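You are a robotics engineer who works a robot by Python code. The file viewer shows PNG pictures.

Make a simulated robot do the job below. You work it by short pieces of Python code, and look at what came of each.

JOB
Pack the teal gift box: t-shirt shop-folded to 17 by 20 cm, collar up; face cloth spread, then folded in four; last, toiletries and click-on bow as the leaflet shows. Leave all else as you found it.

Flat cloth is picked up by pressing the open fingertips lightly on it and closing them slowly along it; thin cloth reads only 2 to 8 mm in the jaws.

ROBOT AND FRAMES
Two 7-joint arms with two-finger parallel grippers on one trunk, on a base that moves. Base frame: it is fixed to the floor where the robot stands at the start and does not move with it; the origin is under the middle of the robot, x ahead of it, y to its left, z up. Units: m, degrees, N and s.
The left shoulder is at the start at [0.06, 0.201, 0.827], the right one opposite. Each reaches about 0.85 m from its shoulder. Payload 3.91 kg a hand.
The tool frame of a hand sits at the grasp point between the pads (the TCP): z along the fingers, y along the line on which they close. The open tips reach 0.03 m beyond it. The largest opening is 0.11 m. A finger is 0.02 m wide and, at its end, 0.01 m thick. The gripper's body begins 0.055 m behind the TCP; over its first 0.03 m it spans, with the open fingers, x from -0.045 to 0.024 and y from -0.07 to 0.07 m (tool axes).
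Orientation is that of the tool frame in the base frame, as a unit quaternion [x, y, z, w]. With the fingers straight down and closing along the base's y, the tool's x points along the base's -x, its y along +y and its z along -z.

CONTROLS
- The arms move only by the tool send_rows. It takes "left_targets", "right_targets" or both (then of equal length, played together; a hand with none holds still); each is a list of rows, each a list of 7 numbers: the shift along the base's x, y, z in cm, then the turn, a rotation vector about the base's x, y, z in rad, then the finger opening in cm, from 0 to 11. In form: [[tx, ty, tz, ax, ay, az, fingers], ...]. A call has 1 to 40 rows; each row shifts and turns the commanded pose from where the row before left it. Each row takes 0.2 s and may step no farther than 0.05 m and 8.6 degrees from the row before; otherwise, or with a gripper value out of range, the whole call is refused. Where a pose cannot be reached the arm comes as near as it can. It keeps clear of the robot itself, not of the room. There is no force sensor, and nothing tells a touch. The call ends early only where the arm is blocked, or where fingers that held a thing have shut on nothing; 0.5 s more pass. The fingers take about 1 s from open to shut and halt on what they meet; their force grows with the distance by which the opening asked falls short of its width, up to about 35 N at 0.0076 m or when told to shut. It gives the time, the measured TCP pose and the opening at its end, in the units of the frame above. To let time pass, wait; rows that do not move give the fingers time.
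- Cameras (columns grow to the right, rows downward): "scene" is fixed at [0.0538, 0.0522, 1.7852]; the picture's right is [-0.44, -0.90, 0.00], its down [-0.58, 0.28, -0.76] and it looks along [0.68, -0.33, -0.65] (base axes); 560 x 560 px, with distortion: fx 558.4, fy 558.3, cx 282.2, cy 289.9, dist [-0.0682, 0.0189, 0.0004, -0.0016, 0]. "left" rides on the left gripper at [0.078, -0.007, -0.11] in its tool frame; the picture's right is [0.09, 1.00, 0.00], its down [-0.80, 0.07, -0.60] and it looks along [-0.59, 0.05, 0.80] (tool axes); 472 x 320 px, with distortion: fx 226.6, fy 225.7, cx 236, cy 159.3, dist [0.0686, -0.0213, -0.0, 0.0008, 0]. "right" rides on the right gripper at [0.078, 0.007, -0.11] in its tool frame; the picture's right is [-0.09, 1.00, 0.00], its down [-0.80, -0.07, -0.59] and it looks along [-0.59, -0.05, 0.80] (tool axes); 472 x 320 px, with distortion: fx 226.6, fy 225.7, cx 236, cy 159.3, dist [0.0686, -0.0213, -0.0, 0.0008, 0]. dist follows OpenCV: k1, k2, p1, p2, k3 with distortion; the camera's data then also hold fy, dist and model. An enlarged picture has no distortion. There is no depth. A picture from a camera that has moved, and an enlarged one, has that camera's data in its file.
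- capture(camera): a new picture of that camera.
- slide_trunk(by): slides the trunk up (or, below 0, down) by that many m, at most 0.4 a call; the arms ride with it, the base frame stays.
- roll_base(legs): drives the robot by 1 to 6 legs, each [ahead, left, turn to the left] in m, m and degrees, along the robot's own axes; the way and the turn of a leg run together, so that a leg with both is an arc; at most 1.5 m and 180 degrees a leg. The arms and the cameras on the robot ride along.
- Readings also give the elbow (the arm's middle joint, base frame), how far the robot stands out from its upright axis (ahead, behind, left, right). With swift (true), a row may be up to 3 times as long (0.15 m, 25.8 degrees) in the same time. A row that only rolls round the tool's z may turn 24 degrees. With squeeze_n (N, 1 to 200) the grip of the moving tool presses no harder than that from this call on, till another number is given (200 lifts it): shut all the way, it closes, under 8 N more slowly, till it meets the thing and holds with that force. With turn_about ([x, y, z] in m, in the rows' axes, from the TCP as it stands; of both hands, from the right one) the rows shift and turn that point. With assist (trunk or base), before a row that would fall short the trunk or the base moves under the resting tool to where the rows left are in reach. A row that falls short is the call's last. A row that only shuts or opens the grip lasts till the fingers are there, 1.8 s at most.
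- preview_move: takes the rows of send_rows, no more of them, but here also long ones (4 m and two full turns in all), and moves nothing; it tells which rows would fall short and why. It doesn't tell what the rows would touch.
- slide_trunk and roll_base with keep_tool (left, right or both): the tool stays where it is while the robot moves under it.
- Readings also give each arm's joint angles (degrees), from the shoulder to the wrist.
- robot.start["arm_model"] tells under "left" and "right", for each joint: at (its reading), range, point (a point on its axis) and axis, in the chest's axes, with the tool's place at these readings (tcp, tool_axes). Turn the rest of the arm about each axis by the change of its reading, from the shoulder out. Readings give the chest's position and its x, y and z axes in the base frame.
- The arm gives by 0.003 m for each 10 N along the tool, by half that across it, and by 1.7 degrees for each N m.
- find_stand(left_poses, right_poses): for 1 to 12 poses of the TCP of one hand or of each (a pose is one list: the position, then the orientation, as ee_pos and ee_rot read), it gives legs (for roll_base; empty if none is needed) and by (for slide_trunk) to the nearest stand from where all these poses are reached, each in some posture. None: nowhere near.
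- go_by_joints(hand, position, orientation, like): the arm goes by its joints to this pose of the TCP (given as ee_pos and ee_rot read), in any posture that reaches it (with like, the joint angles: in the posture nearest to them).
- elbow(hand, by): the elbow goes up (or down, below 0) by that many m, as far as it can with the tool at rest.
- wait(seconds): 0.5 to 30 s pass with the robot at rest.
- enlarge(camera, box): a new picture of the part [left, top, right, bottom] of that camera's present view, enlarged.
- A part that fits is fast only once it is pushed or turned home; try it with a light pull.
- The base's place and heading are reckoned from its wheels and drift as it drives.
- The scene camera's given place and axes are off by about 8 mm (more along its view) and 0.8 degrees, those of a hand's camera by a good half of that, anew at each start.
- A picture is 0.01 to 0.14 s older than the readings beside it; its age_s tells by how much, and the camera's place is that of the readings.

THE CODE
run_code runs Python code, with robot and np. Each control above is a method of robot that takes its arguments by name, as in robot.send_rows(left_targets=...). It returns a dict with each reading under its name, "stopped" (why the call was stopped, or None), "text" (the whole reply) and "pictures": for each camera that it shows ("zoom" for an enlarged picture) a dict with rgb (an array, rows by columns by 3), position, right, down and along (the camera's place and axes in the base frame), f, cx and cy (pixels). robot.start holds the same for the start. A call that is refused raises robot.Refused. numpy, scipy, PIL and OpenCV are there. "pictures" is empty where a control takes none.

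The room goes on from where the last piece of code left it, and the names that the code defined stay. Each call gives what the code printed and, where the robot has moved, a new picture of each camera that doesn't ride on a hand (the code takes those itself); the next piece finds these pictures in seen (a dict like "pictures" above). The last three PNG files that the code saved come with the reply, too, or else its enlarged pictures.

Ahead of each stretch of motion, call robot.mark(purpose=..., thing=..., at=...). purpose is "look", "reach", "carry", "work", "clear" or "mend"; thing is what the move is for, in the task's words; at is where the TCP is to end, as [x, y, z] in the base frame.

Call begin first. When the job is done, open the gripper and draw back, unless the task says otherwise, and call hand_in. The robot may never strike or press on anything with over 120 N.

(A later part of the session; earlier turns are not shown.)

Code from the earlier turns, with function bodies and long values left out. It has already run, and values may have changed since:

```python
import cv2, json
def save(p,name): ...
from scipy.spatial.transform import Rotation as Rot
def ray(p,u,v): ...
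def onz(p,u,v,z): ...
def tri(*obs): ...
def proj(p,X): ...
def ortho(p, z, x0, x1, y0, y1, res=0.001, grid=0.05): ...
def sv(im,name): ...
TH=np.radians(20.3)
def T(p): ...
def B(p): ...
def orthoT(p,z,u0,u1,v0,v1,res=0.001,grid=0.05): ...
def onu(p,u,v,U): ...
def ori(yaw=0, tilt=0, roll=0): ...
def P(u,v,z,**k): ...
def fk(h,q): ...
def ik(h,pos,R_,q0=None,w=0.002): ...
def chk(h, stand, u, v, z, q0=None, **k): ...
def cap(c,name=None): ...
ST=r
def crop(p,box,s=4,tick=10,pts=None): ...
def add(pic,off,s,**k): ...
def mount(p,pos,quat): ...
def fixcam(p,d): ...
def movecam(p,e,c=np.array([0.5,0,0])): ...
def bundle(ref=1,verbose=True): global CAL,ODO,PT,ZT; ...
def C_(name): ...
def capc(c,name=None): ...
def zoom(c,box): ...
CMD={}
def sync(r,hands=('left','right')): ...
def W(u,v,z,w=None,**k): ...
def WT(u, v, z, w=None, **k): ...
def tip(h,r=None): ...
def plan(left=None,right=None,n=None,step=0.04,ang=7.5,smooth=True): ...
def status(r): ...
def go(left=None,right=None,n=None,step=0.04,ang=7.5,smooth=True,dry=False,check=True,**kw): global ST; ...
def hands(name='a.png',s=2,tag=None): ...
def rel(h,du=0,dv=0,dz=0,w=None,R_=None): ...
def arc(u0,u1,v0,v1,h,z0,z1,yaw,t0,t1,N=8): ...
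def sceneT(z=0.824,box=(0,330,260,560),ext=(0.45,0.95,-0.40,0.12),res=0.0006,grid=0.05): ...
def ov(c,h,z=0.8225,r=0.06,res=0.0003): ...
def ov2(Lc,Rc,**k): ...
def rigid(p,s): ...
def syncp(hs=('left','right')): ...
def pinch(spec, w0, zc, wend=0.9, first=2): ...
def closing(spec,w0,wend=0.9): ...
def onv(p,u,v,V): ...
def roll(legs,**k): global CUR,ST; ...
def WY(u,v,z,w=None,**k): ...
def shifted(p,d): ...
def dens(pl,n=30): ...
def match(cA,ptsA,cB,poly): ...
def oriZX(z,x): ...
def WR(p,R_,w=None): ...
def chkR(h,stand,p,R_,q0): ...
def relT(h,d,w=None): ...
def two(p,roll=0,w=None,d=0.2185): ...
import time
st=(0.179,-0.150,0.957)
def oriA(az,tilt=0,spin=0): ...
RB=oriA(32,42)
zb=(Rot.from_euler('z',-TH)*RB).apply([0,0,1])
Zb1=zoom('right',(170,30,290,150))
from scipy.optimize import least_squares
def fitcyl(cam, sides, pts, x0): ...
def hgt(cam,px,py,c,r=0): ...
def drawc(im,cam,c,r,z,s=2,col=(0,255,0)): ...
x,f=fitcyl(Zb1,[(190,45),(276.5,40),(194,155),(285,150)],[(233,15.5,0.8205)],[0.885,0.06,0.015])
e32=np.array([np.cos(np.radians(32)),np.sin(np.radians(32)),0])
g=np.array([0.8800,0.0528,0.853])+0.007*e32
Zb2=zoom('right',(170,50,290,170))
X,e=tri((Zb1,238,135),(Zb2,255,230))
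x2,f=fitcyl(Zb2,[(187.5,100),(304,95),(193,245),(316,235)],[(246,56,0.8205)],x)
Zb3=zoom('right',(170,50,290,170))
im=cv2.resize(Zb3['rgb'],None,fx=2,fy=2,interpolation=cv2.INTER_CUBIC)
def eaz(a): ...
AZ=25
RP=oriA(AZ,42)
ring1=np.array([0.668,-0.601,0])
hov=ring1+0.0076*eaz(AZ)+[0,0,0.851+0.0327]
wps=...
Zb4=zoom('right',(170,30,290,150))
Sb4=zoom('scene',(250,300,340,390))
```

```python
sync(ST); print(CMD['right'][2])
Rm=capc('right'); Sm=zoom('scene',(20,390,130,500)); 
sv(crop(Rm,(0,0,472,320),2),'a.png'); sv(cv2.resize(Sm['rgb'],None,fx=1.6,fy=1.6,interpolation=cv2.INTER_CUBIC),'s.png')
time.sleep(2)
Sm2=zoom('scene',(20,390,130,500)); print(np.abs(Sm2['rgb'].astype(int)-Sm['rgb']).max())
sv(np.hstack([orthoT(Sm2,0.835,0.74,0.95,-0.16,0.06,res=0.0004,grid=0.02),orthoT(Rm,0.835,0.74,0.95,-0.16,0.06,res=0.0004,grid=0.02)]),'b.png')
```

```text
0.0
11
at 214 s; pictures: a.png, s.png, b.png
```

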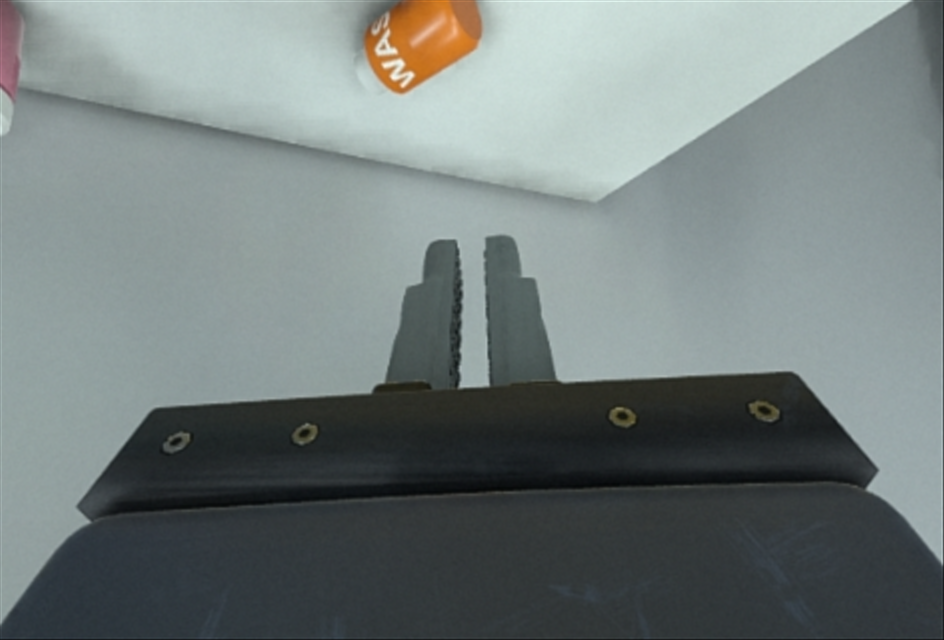

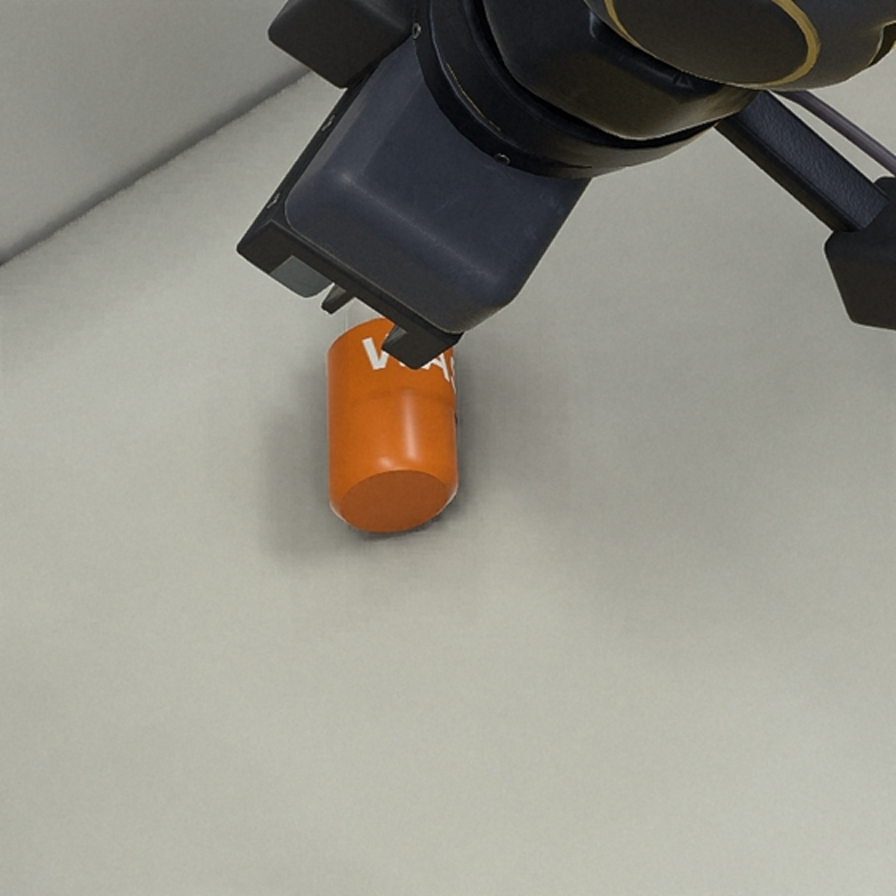

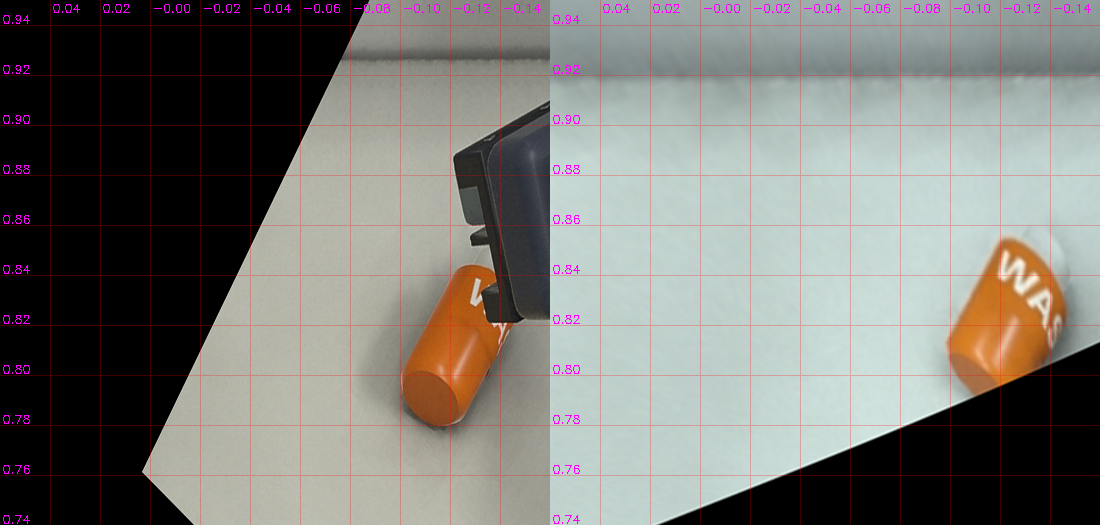

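```python
Rm=capc('right'); Sm=zoom('scene',(45,420,90,465)); Zm=zoom('right',(160,0,260,60))
sv(np.vstack([cv2.resize(Zm['rgb'],(944,638),interpolation=cv2.INTER_CUBIC),np.pad(Sm['rgb'],((0,0),(0,944-560),(0,0)))]),'a.png')
print(Sm['rgb'].shape,Zm['rgb'].shape)
q=np.array(ST['right_joint angles'])
q=chkR('right',st,(0.81,-0.125,0.825),oriA(-28,8),q)
q=chkR('right',st,(0.70,-0.10,0.825),oriA(-85,8),q)
q=chkR('right',st,(0.70,-0.10,0.828),oriA(-85,-45),q)
q=chkR('right',st,(0.68,-0.35,0.95),oriA(-40,15),q)
q=chkR('right',st,(0.675,-0.6,0.86),oriA(20,45),q)
```

```text
(560, 560, 3) (319, 472, 3)
right (0.81, -0.125, 0.825) err 0.0cm 0deg [-31  69 -14  44 -12  72  56] elbow [ 0.51 -0.24  1.13] wrist [ 0.78 -0.11  1.06]
right (0.7, -0.1, 0.825) err 0.0cm 0deg [-47  63 -28  65   1  70 115] elbow [ 0.44 -0.2   1.18] wrist [ 0.7  -0.07  1.06]
right (0.7, -0.1, 0.828) err 0.0cm 0deg [-12  50  -2  83  35  51  73] elbow [ 0.49 -0.37  1.18] wrist [ 0.71 -0.27  0.99]
right (0.68, -0.35, 0.95) err 0.0cm 0deg [-29  22 -17  91 -28  65  62] elbow [ 0.35 -0.4   1.27] wrist [ 0.63 -0.31  1.18]
right (0.675, -0.6, 0.86) err 0.0cm 0deg [  11   24  -43   99 -114  -49   66] elbow [ 0.37 -0.48  1.24] wrist [ 0.52 -0.66  1.03]
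at 214 s; pictures: a.png
```

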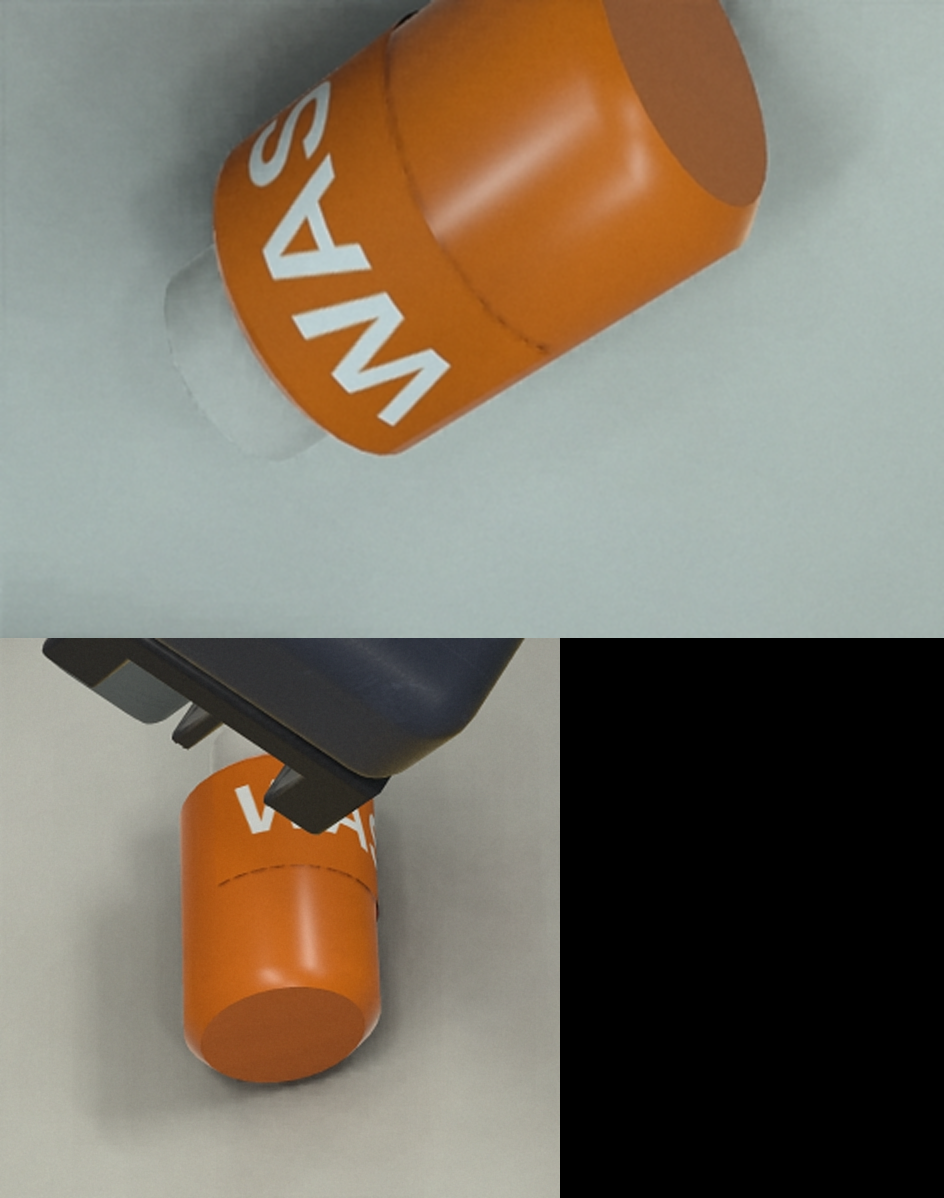

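```python
def lyaxis(cam,l1,l2,z=0.835):
    ns=[]
    for l in (l1,l2):
        o,d1=ray(cam,*l[0]);o,d2=ray(cam,*l[1]);n=np.cross(d1,d2);ns.append(n/np.linalg.norm(n))
    n=ns[0]+ns[1];n/=np.linalg.norm(n)
    a=np.cross(n,[0,0,1]);a/=np.linalg.norm(a)
    p=onz(cam,*(np.mean([l1[0],l1[1],l2[0],l2[1]],0)),z);h=np.cross([0,0,1],a);p=p-h*((p-o)@n)/(h@n)
    aT=T(a);return T(p),np.degrees(np.arctan2(aT[1],aT[0])),abs((p-o)@ns[0])
print(lyaxis(Zm,[(372,122),(200,226)],[(212,2),(115,77)]))
print(lyaxis(Sm,[(184,400),(182,170)],[(381,370),(374,170)]))
print('base',T(onz(Sm,283,397,0.835)),T(onz(Zm,342,40,0.835)),'cap end',T(onz(Zm,122,178,0.835)))
```

```text
(array([ 0.821 , -0.1247,  0.835 ]), np.float64(152.34073145685588), np.float64(0.014890938282990082))
(array([ 0.811 , -0.1232,  0.835 ]), np.float64(151.74348447434818), np.float64(0.014863941888308613))
base [ 0.7904 -0.112   0.835 ] [ 0.7986 -0.1109  0.835 ] cap end [ 0.8463 -0.1383  0.835 ]
at 214 s; pictures: none, as the robot has not moved
```

```python
R1g=oriA(-28,8)
robot.mark(purpose='mend',thing='orange bottle (toiletries)',at=list(WR((0.808,-0.118,0.88),R1g)[0]))
CMD['right'][2]=ST['right_width']*100
go(None,[WR((0.80,-0.118,0.92),oriA(-5,20),6),WR((0.808,-0.118,0.88),R1g,6)],n=[5,4],squeeze_n=200)
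Zm2=zoom('right',(160,20,310,170))
sv(cv2.resize(Zm2['rgb'],(944,638),interpolation=cv2.INTER_CUBIC),'a.png')
sv(ov(Zm2,'right',0.835),'b.png')
```

```text
t=216.0 stopped=None
 left tip [0.4701 0.172  0.98  ] w 0.0701 err(mm) [ 0.3  0.4 -0.1] ang 0.1 q [-72 -29 -51 112 -40  96   0]
 right tip [ 0.8082 -0.1183  0.88  ] w 0.0596 err(mm) [ 0.2 -0.2 -0. ] ang 0.2 q [-34  66 -19  39  -7  80  54]
at 216 s; pictures: scene, a.png, b.png
```

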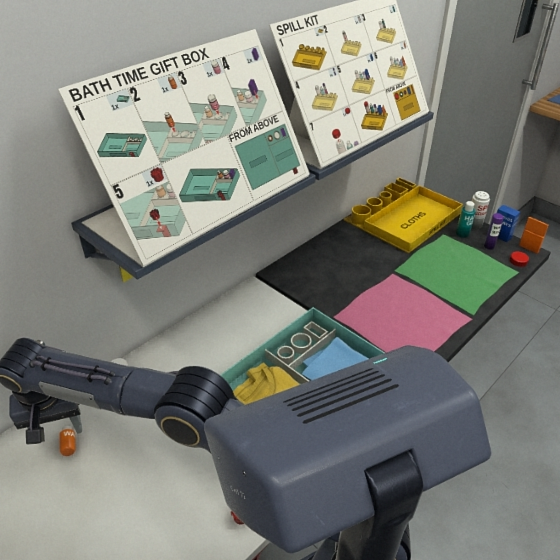

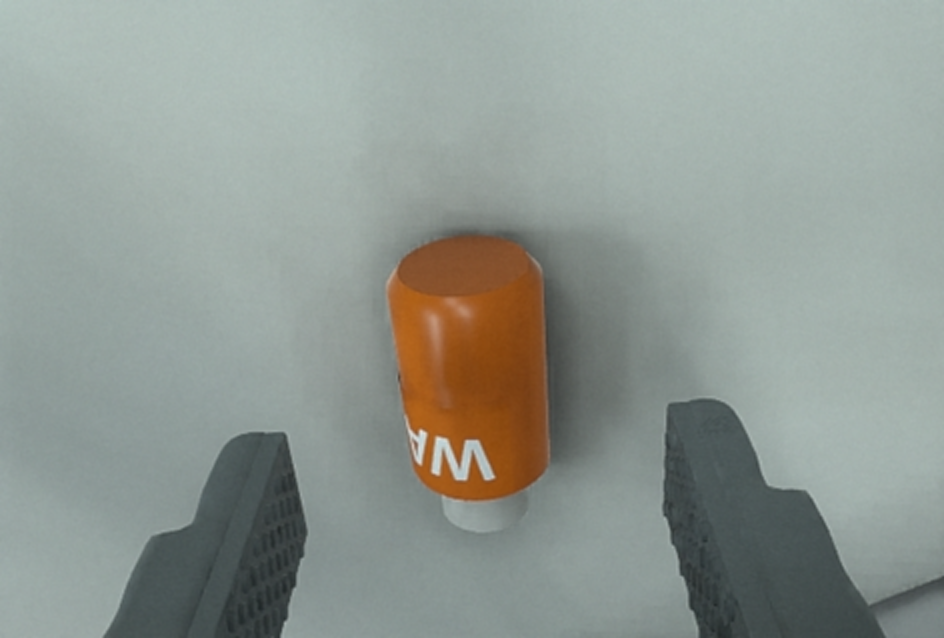

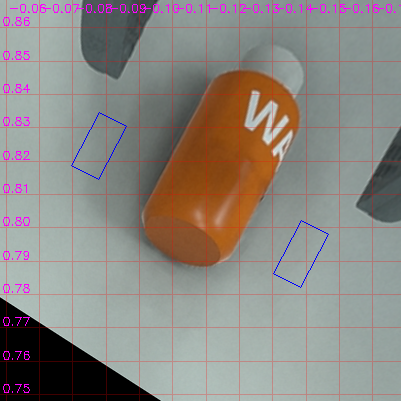

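```python
p,azb,r_=lyaxis(Zm2,[(194,145),(207,232)],[(272,140),(275,230)]);print(p,azb,r_)
bs=T(onz(Zm2,232,133,0.835));print('base',bs)
azb=azb-180 if azb>90 else azb
a=eaz(azb);bs=p+a*((bs-p)@a)
g1=bs+0.025*a;g1[2]=0.8245;print(g1,azb)
R1g=oriA(azb,8)
robot.mark(purpose='mend',thing='orange bottle (toiletries)',at=list(WR(g1,R1g)[0]))
go(None,[WR(g1+[0,0,0.03],R1g,5.4),WR(g1,R1g,4.8),WR(g1,R1g,4.8),WR(g1,R1g,0)],n=[2,3,1,1],smooth=False)
Zm3=zoom('right',(170,50,290,170))
sv(cv2.resize(Zm3['rgb'],(944,638),interpolation=cv2.INTER_CUBIC),'a.png')
```

```text
[ 0.8166 -0.1234  0.835 ] 151.89482134688532 0.01476061549331247
base [ 0.7962 -0.1126  0.835 ]
[ 0.8183 -0.1243  0.8245] -28.105178653114677
t=218.3 stopped=None
 left tip [0.4702 0.1721 0.9799] w 0.0701 err(mm) [ 0.3  0.5 -0.2] ang 0.1 q [-72 -29 -51 112 -40  96   0]
 right tip [ 0.8187 -0.1238  0.8245] w 0.0286 err(mm) [ 0.5  0.5 -0. ] ang 0.2 q [-32  70 -19  42  -7  73  54]
at 218 s; pictures: scene, a.png
```

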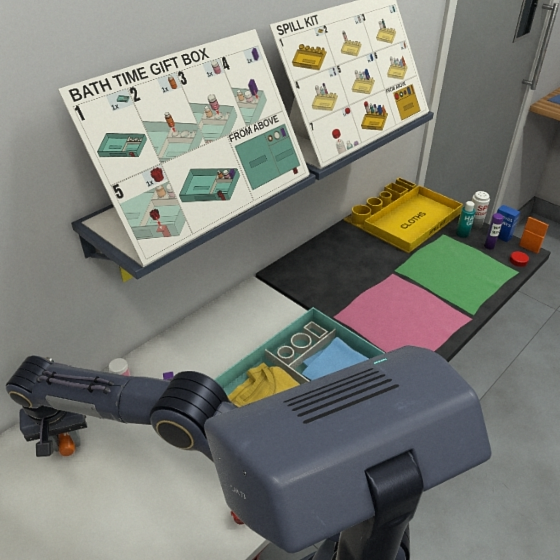

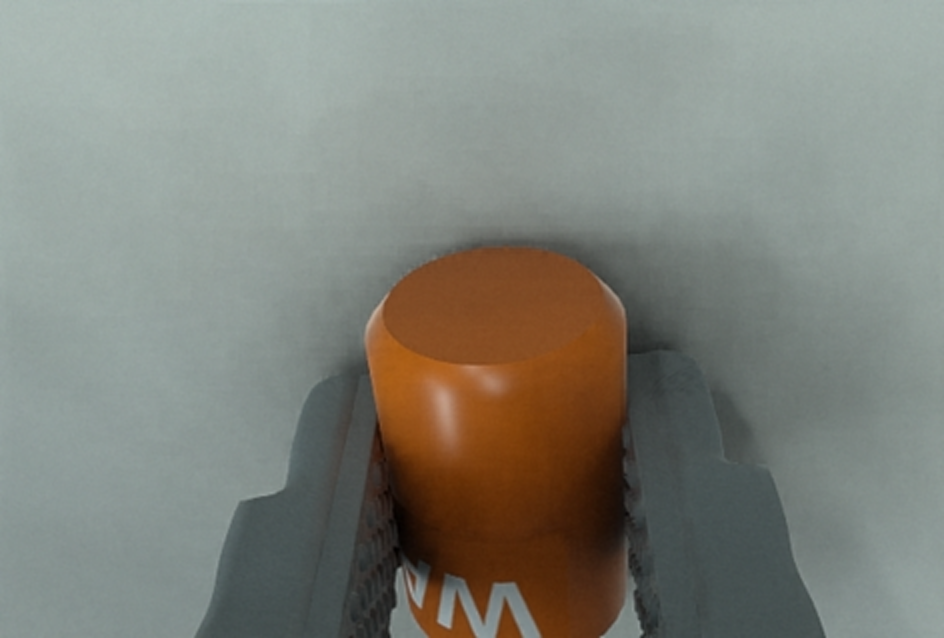

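```python
g2=np.array([0.70,-0.10,0.8245]);R2g=oriA(-90,8)
robot.mark(purpose='mend',thing='orange bottle (toiletries)',at=list(WR(g2,R2g)[0]))
go(None,[WR(g1+[-0.005,0.001,0.012],oriA(azb-2,8),0),WR(g2+[0.006,-0.001,0.012],oriA(-88,8),0),WR(g2,R2g,0)],n=[2,8,2])
Zm4=zoom('right',(170,50,290,170))
sv(np.hstack([Zm3['rgb'],Zm4['rgb']]),'a.png')
```

```text
t=221.1 stopped=None
 left tip [0.4702 0.1721 0.9799] w 0.0701 err(mm) [ 0.3  0.5 -0.2] ang 0.1 q [-72 -29 -51 112 -40  96   0]
 right tip [ 0.7001 -0.1001  0.8247] w 0.0286 err(mm) [ 0.1 -0.   0.2] ang 0.3 q [-48  63 -31  65   4  71 118]
at 221 s; pictures: scene, a.png
```

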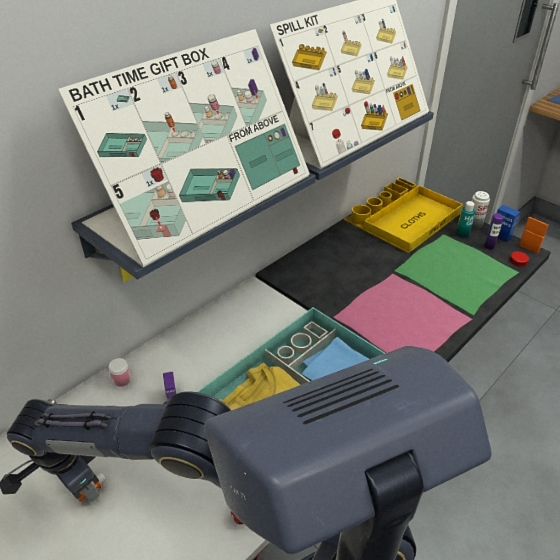

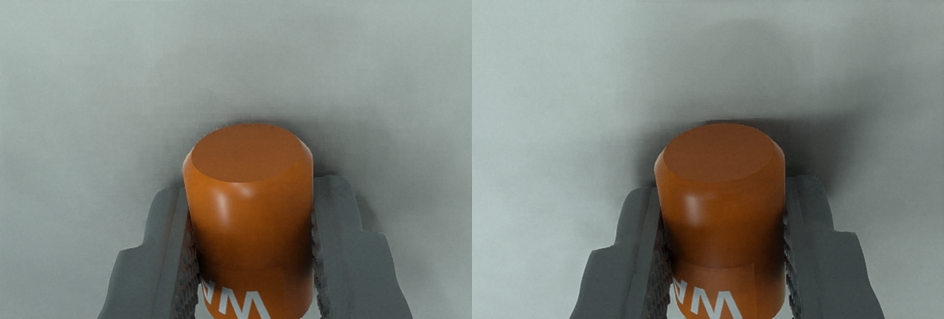

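```python
g3=np.array([0.70,-0.1025,0.8283]);R3g=oriA(-90,-45)
robot.mark(purpose='mend',thing='orange bottle (toiletries)',at=list(WR(g3,R3g)[0]))
go(None,[WR(g2,R2g,4.2),WR([0.70,-0.101,0.829],oriA(-90,-18),4.2),WR(g3,R3g,4.2)],n=[1,4,4],smooth=False)
Zm5=zoom('right',(170,50,290,170))
sv(cv2.resize(Zm5['rgb'],(944,638),interpolation=cv2.INTER_CUBIC),'a.png')
sv(orthoT(Zm5,0.835,0.66,0.74,-0.15,-0.05,res=0.00015,grid=0.01),'b.png')
```

```text
t=223.8 stopped=None
 left tip [0.4701 0.1718 0.98  ] w 0.0701 err(mm) [ 0.2  0.2 -0.1] ang 0.1 q [-72 -29 -51 112 -40  96   0]
 right tip [ 0.7    -0.1025  0.8281] w 0.0426 err(mm) [ 0.  -0.  -0.2] ang 0.2 q [-12  47  -2  88  37  46  75]
at 224 s; pictures: scene, a.png, b.png
```

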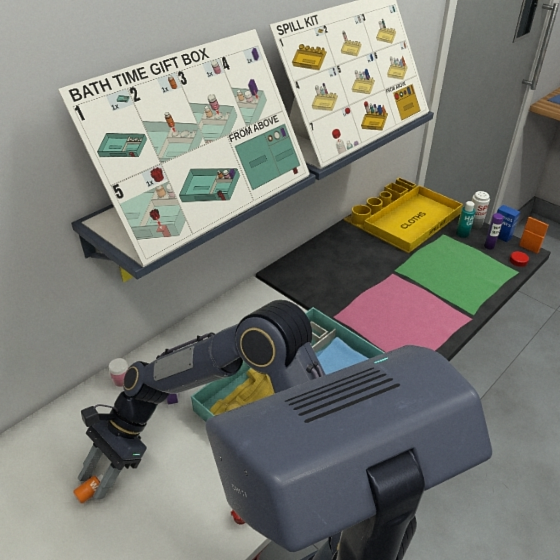

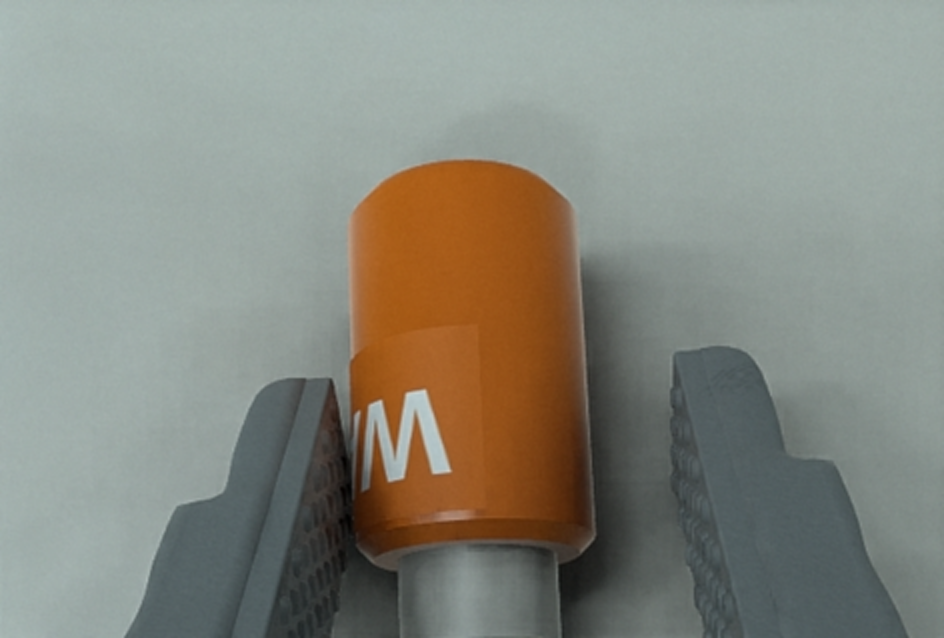

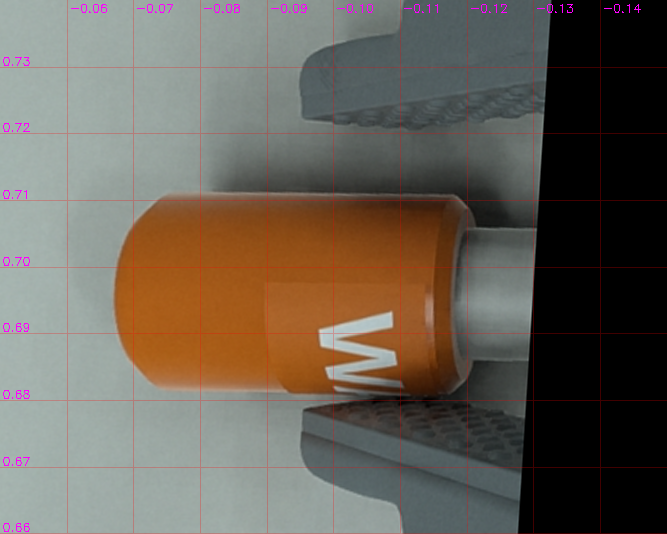

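```python
g3=np.array([0.6985,-0.1003,0.8283])
go(None,[WR(g3,R3g,4.2),WR(g3,R3g,0)],n=[1,1],smooth=False)
Zm6=zoom('right',(170,50,290,170))
sv(cv2.resize(Zm6['rgb'],(944,638),interpolation=cv2.INTER_CUBIC),'a.png')
sv(orthoT(Zm6,0.835,0.66,0.74,-0.15,-0.05,res=0.00015,grid=0.01),'b.png')
Gb=(np.array(ST['right_ee_pos']),Rot.from_quat(ST['right_ee_rot']))
RP=oriA(20,45)
hov=ring1+0.0068*eaz(20)+[0,0,0.852+0.028]
wps=[WR(g3+[0,-0.004,0.03],oriA(-88,-41),0),WR((0.68,-0.22,0.93),oriA(-65,-15),0),WR((0.672,-0.42,0.945),oriA(-20,15),0),WR((hov[0],hov[1]+0.008,0.925),oriA(17,43),0),WR(hov,RP,0)]
go(None,wps,n=[2,6,7,7,4],dry=True)
q=np.array(ST['right_joint angles'])
for w in wps: q=chkR('right',st,T(w[0]+w[1].apply([0,0,0.03])),w[1],q)
```

```text
t=224.7 stopped=None
 left tip [0.4701 0.1718 0.98  ] w 0.0701 err(mm) [ 0.3  0.2 -0.1] ang 0.1 q [-72 -29 -51 112 -40  96   0]
 right tip [ 0.6987 -0.1008  0.8283] w 0.0286 err(mm) [ 0.4 -0.4 -0. ] ang 0.4 q [-12  47  -2  88  37  46  75]
26 rows; every row is in reach
right [ 0.6985 -0.1043  0.8583] err 0.0cm 0deg [-17  45  -5  84  32  51  82] elbow [ 0.47 -0.37  1.21] wrist [ 0.7  -0.26  1.04]
right [ 0.68 -0.22  0.93] err 0.0cm 0deg [-26  36 -15  75   4  77  78] elbow [ 0.42 -0.36  1.24] wrist [ 0.71 -0.28  1.16]
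right [ 0.672 -0.42   0.945] err 0.0cm 0deg [-18  15 -17  96 -24  58  31] elbow [ 0.32 -0.44  1.27] wrist [ 0.61 -0.4   1.17]
right [ 0.6744 -0.5907  0.925 ] err 0.0cm 0deg [ 28  11 -12  98  37  41 -86] elbow [ 0.3  -0.49  1.26] wrist [ 0.52 -0.64  1.1 ]
right [ 0.6744 -0.5987  0.88  ] err 0.0cm 0deg [  35   17   -9   99   48   41 -101] elbow [ 0.32 -0.51  1.24] wrist [ 0.52 -0.66  1.05]
at 225 s; pictures: scene, a.png, b.png
```

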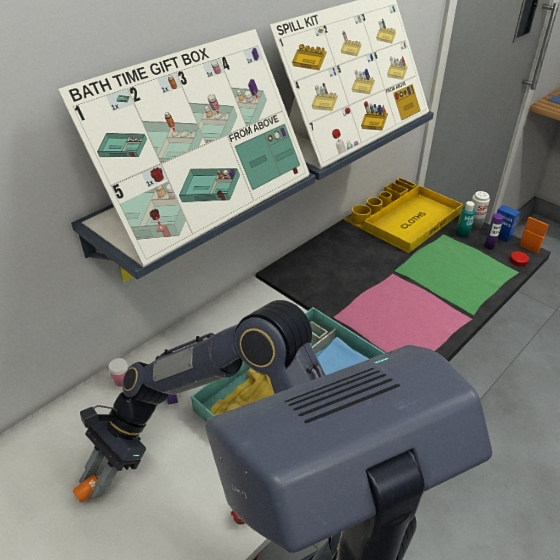

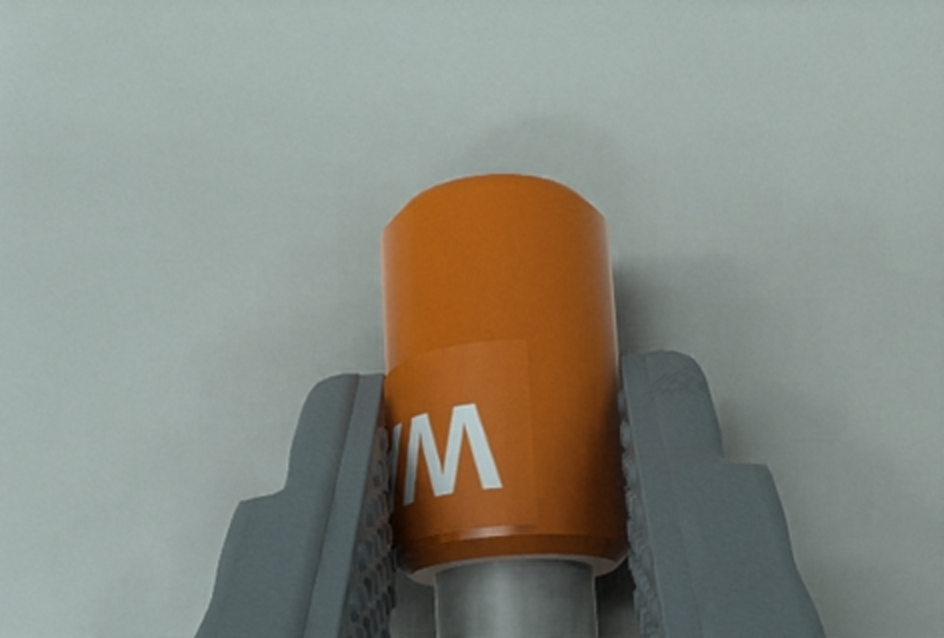

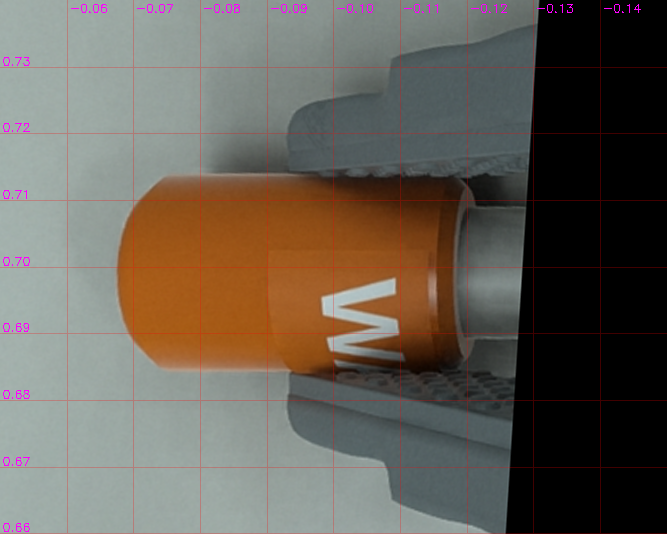

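```python
wps=[WR(g3+[-0.006,-0.004,0.028],oriA(-88,-41),0),WR((0.625,-0.21,0.92),oriA(-68,-15),0),WR((0.635,-0.42,0.94),oriA(-20,15),0),WR((hov[0]-0.002,hov[1]+0.008,0.92),oriA(17,43),0),WR(hov,RP,0)]
robot.mark(purpose='carry',thing='orange bottle (toiletries)',at=list(WR(hov,RP)[0]))
go(None,wps,n=[2,7,8,8,4])
Zb4=zoom('right',(170,30,290,150)); Sb4=zoom('scene',(255,310,325,380))
im=cv2.resize(Zb4['rgb'],None,fx=2,fy=2,interpolation=cv2.INTER_CUBIC)
drawc(im,Zb4,ring1,0.016,0.8405);drawc(im,Zb4,ring1,0.019,0.8405);drawc(im,Zb4,(0.668,-0.6525),0.024,0.8405);drawc(im,Zb4,ring1,0.012,0.852,col=(0,0,255))
sv(im,'a.png');sv(cv2.resize(Sb4['rgb'],None,fx=1.6,fy=1.6,interpolation=cv2.INTER_CUBIC),'s.png')
```

```text
t=231.7 stopped=None
 left tip [0.4702 0.1709 0.9802] w 0.0701 err(mm) [ 0.3 -0.6  0.1] ang 0.1 q [-72 -29 -51 112 -40  96   0]
 right tip [ 0.6745 -0.5989  0.8798] w 0.0286 err(mm) [ 0.2 -0.2 -0.1] ang 0.3 q [  28   17  -18   99   51   43 -103]
at 232 s; pictures: scene, a.png, s.png
```

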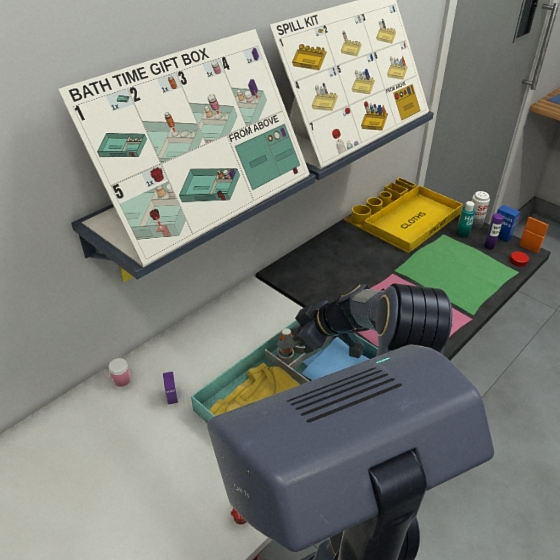

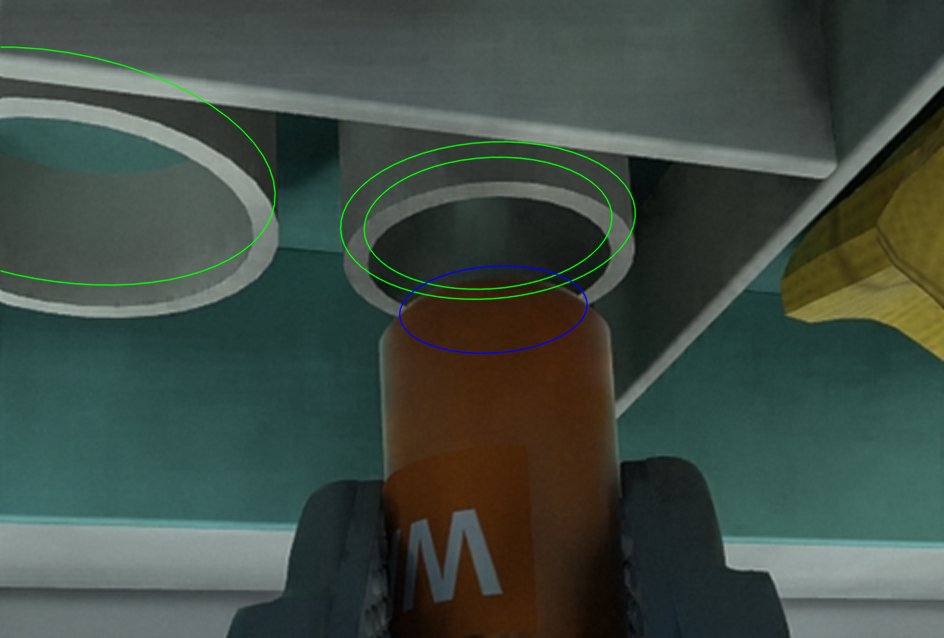

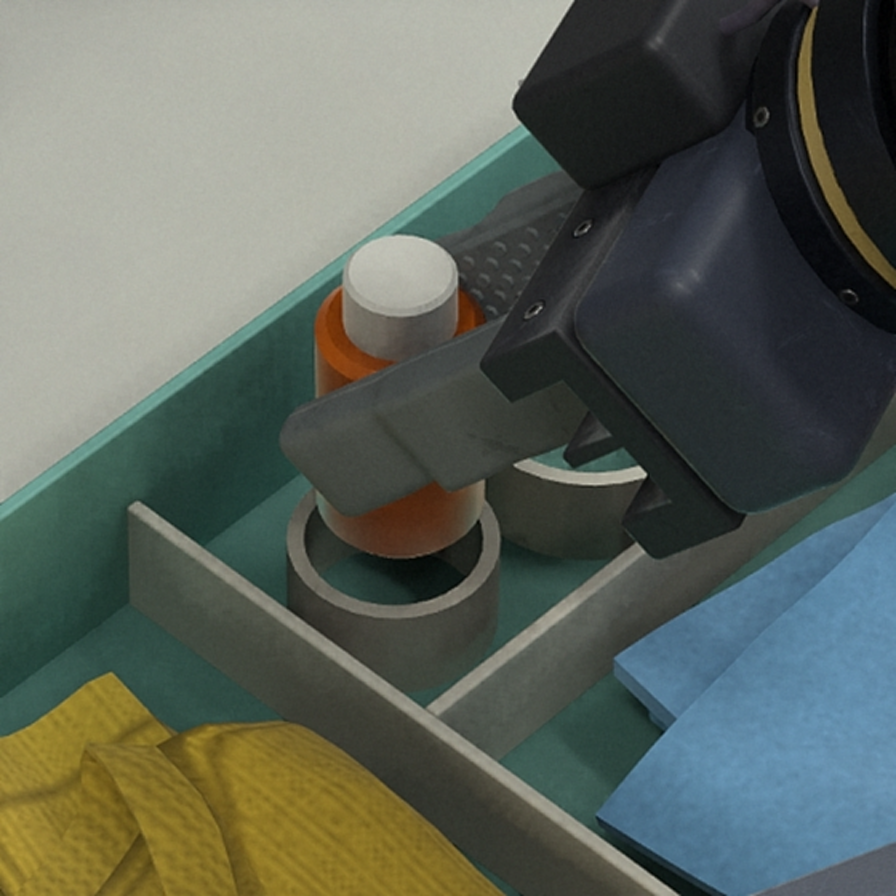

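```python
def fit2(obs,x0):
    def res(x):
        c=B([x[0],x[1],0])[:2];r_=[]
        for cam,s,ps in obs:
            for p in ps:
                o,d=ray(cam,(p[0]+.5)/s-.5,(p[1]+.5)/s-.5);d2=d[:2]/np.linalg.norm(d[:2]);w=c-o[:2]
                r_.append(abs(d2[0]*w[1]-d2[1]*w[0])-x[2])
        return np.array(r_)*1000
    s=least_squares(res,x0,x_scale=0.001);return s.x,s.fun.round(2)
xr,f=fit2([(Zb4,2,[(344,258),(634,243),(339,130)]),(Sb4,1.6,[(286,550),(501.5,546),(287,600),(497,620)])],[0.668,-0.601,0.019]);print('ring',xr,f)
xb,f=fit2([(Zb4,2,[(380,352),(384,475),(611,338),(619,455)]),(Sb4,1.6,[(315,345),(315,390),(485.5,495)])],[0.668,-0.601,0.015]);print('bottle',xb,f)
print('ring top',hgt(Zb4,245,91,xr,xr[2]),hgt(Sb4,395/1.6,617/1.6,xr,xr[2]),' bottle base',hgt(Zb4,247,140,xb,xb[2]),hgt(Sb4,400/1.6,557/1.6,xb,xb[2]),'cap',hgt(Sb4,401/1.6,275/1.6,xb))
print('shift',xr[:2]-xb[:2])
```

```text
ring [ 0.6703 -0.6002  0.0191] [-0.08 -0.2  -0.14  0.17  0.35  0.01 -0.11]
bottle [ 0.6692 -0.6007  0.015 ] [-0.25 -0.03 -0.06 -0.2   0.13  0.12  0.3 ]
ring top [ 0.652  -0.6056  0.8441] [ 0.6568 -0.5868  0.839 ]  bottle base [ 0.6549 -0.6049  0.8547] [ 0.6588 -0.59    0.8507] cap [ 0.6694 -0.6005  0.9059]
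shift [0.001  0.0004]
at 232 s; pictures: none, as the robot has not moved
```

```python
pl=hov+[0.001,0.0004,0];pl[2]=0.8522
robot.mark(purpose='carry',thing='orange bottle (toiletries)',at=list(WR(pl,RP)[0]))
go(None,[WR(pl+[0,0,0.021],RP,0),WR(pl+[0,0,0.012],RP,0),WR(pl,RP,0)],n=[2,2,3],smooth=False)
Zb5=zoom('right',(170,30,290,150)); Sb5=zoom('scene',(255,310,325,380))
sv(np.hstack([cv2.resize(Zb5['rgb'],(829,560),interpolation=cv2.INTER_CUBIC),Sb5['rgb']]),'a.png')
```

```text
t=233.5 stopped=None
 left tip [0.4702 0.1709 0.9802] w 0.0701 err(mm) [ 0.3 -0.6  0.1] ang 0.1 q [-72 -29 -51 112 -40  96   0]
 right tip [ 0.6752 -0.5986  0.8519] w 0.0286 err(mm) [-0.1 -0.3 -0.2] ang 0.2 q [  31   20  -17  100   55   41 -109]
at 233 s; pictures: scene, a.png
```

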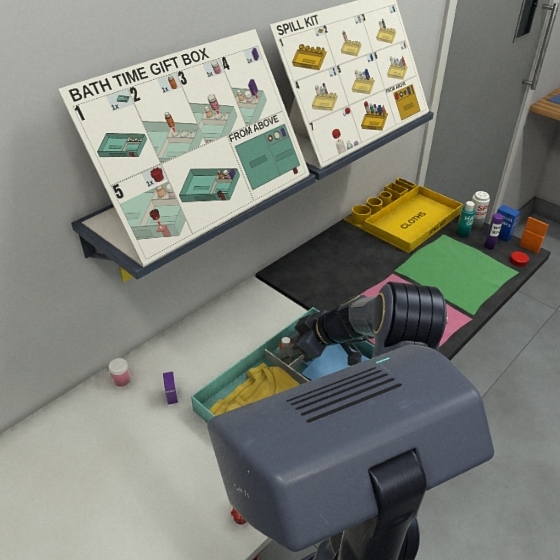

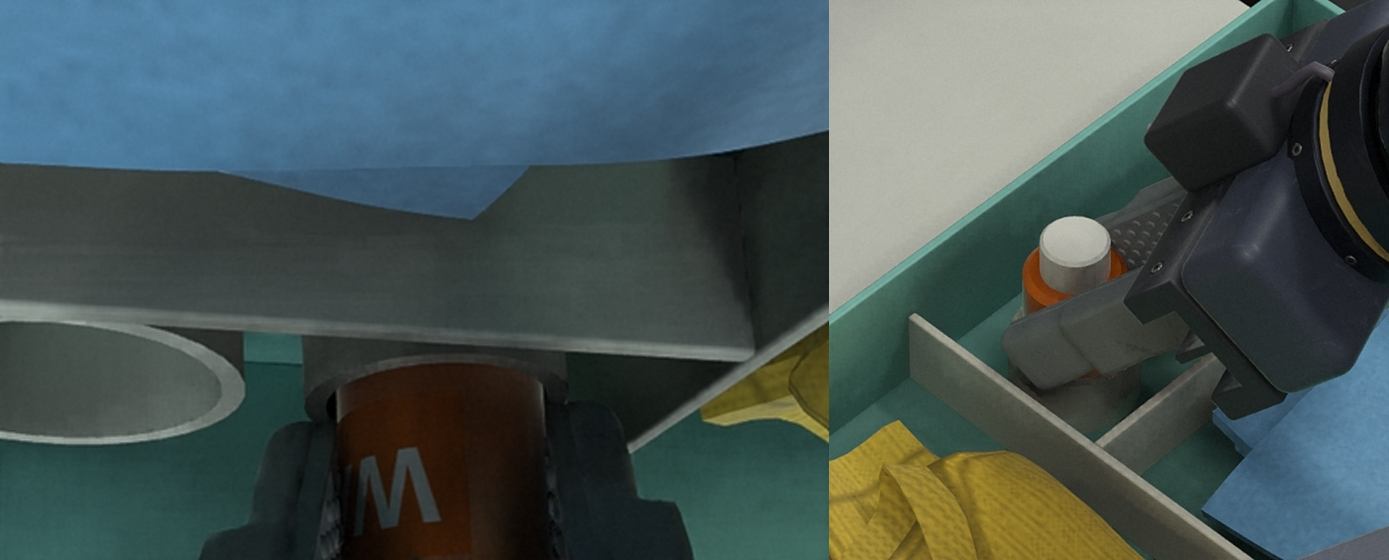

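```python
Sj=zoom('scene',(98,350,142,394)); Ss=zoom('scene',(148,365,192,409))
sv(np.hstack([Sj['rgb'],Ss['rgb']]),'a.png')
Sl=zoom('scene',(55,25,325,295)); sv(cv2.resize(Sl['rgb'],None,fx=2,fy=2,interpolation=cv2.INTER_CUBIC),'s.png')
```

```text
at 233 s; pictures: a.png, s.png
```

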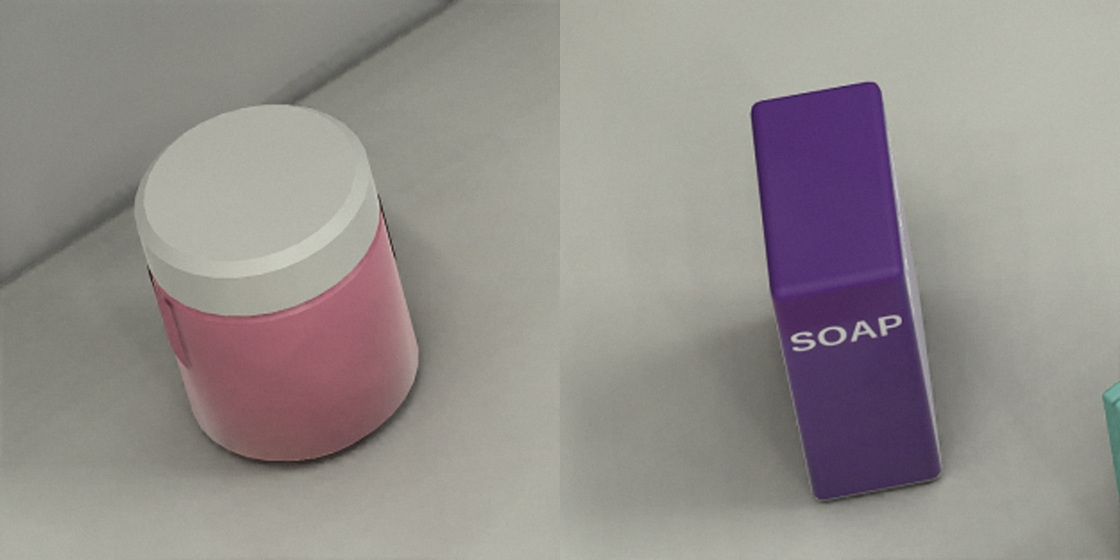

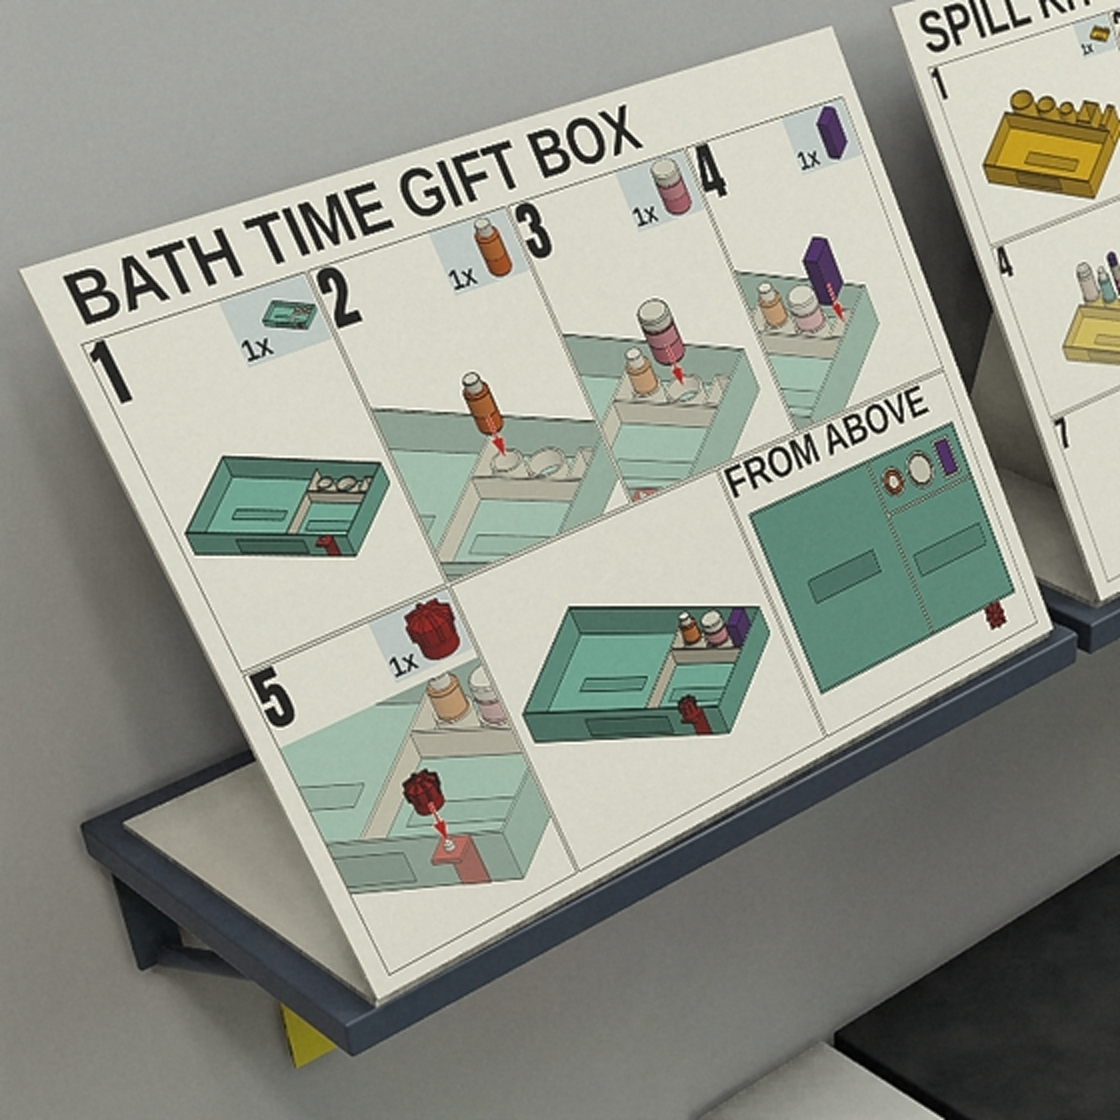

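```python
xj,f=fitcyl(Sj,[(136,215),(196,415),(374,170),(419,350)],[(300,461,0.8225)],[0.887,-0.297,0.02]);print(xj,f,hgt(Sj,255,183,xj))
zp=(Rot.from_euler('z',-TH)*RP).apply([0,0,1])
RJ=oriA(-8,25);zj=(Rot.from_euler('z',-TH)*RJ).apply([0,0,1])
prej=np.array([0.892,-0.298,0.848])-0.052*zj;print(prej)
robot.mark(purpose='clear',thing='orange bottle (toiletries)',at=list(WR(pl-0.05*zp+[0,0,0.012],RP)[0]))
go(None,[WR(pl,RP,3.6),WR(pl-0.05*zp+[0,0,0.012],RP,3.7)],n=[1,3],smooth=False)
Sb6=zoom('scene',(255,310,325,380))
robot.mark(purpose='reach',thing='pink jar (toiletries)',at=list(WR(prej,RJ)[0]))
go(None,[WR((0.665,-0.54,0.925),oriA(14,40),5),WR((0.77,-0.34,0.912),oriA(-3,30),6.5),WR(prej,RJ,6.5)],n=[3,6,4])
Zj1=zoom('right',(170,30,290,150))
sv(cv2.resize(Zj1['rgb'],None,fx=2,fy=2,interpolation=cv2.INTER_CUBIC),'a.png');sv(Sb6['rgb'],'s.png')
```

```text
[ 0.8815 -0.296   0.0197] [-0.0306  0.0307  0.2463 -0.2462 -0.0001] [ 0.8814 -0.2964  0.8731]
[ 0.8702 -0.2949  0.8951]
t=235.1 stopped=None
 left tip [0.4699 0.171  0.9803] w 0.0701 err(mm) [ 0.1 -0.6  0.2] ang 0.2 q [-72 -29 -51 112 -40  96   0]
 right tip [ 0.6423 -0.6103  0.8995] w 0.0356 err(mm) [0.2 0.1 0. ] ang 0.4 q [  30   12  -19  100   48   47 -103]
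t=238.9 stopped=None
 left tip [0.4702 0.1718 0.98  ] w 0.0701 err(mm) [ 0.3  0.3 -0.1] ang 0.1 q [-72 -29 -51 112 -40  96   0]
 right tip [ 0.8705 -0.2952  0.8957] w 0.0655 err(mm) [ 0.3 -0.2  0.6] ang 0.2 q [-25  50 -25  62 -10  50  20]
at 239 s; pictures: scene, a.png, s.png
```

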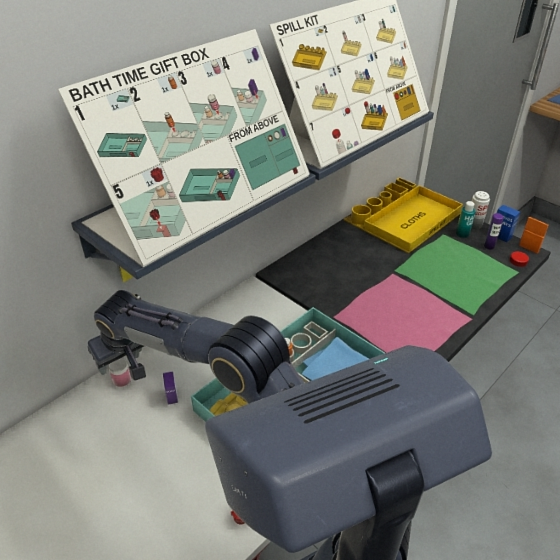

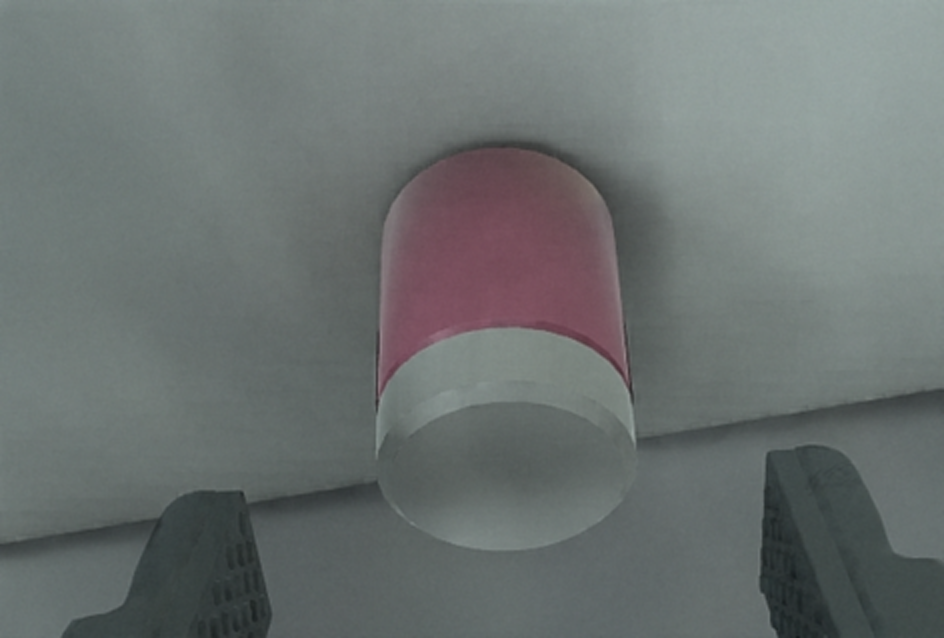

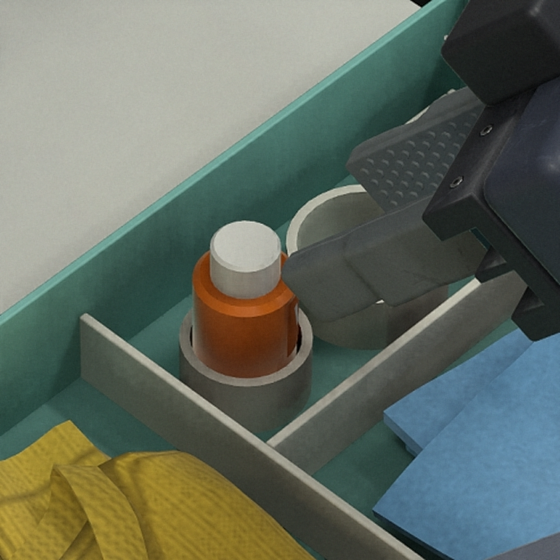

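```python
xj,f=fitcyl(Zj1,[(191,125),(188,228),(307,115),(318,222)],[(250,73.5,0.8225)],[0.887,-0.297,0.02]);print(xj,f,'top',hgt(Zj1,253.5,238,xj),'lid bottom',hgt(Zj1,253,163,xj,xj[2]))
im=cv2.resize(Zj1['rgb'],None,fx=2,fy=2,interpolation=cv2.INTER_CUBIC)
drawc(im,Zj1,xj,xj[2],0.8225);drawc(im,Zj1,xj,xj[2]-0.0015,hgt(Zj1,253.5,238,xj)[2]);sv(im,'a.png')
```

```text
[ 0.8878 -0.2977  0.0199] [-0.1542  0.1546  0.1553 -0.1549 -0.0008] top [ 0.8878 -0.2979  0.872 ] lid bottom [ 0.8684 -0.2936  0.861 ]
at 239 s; pictures: a.png
```

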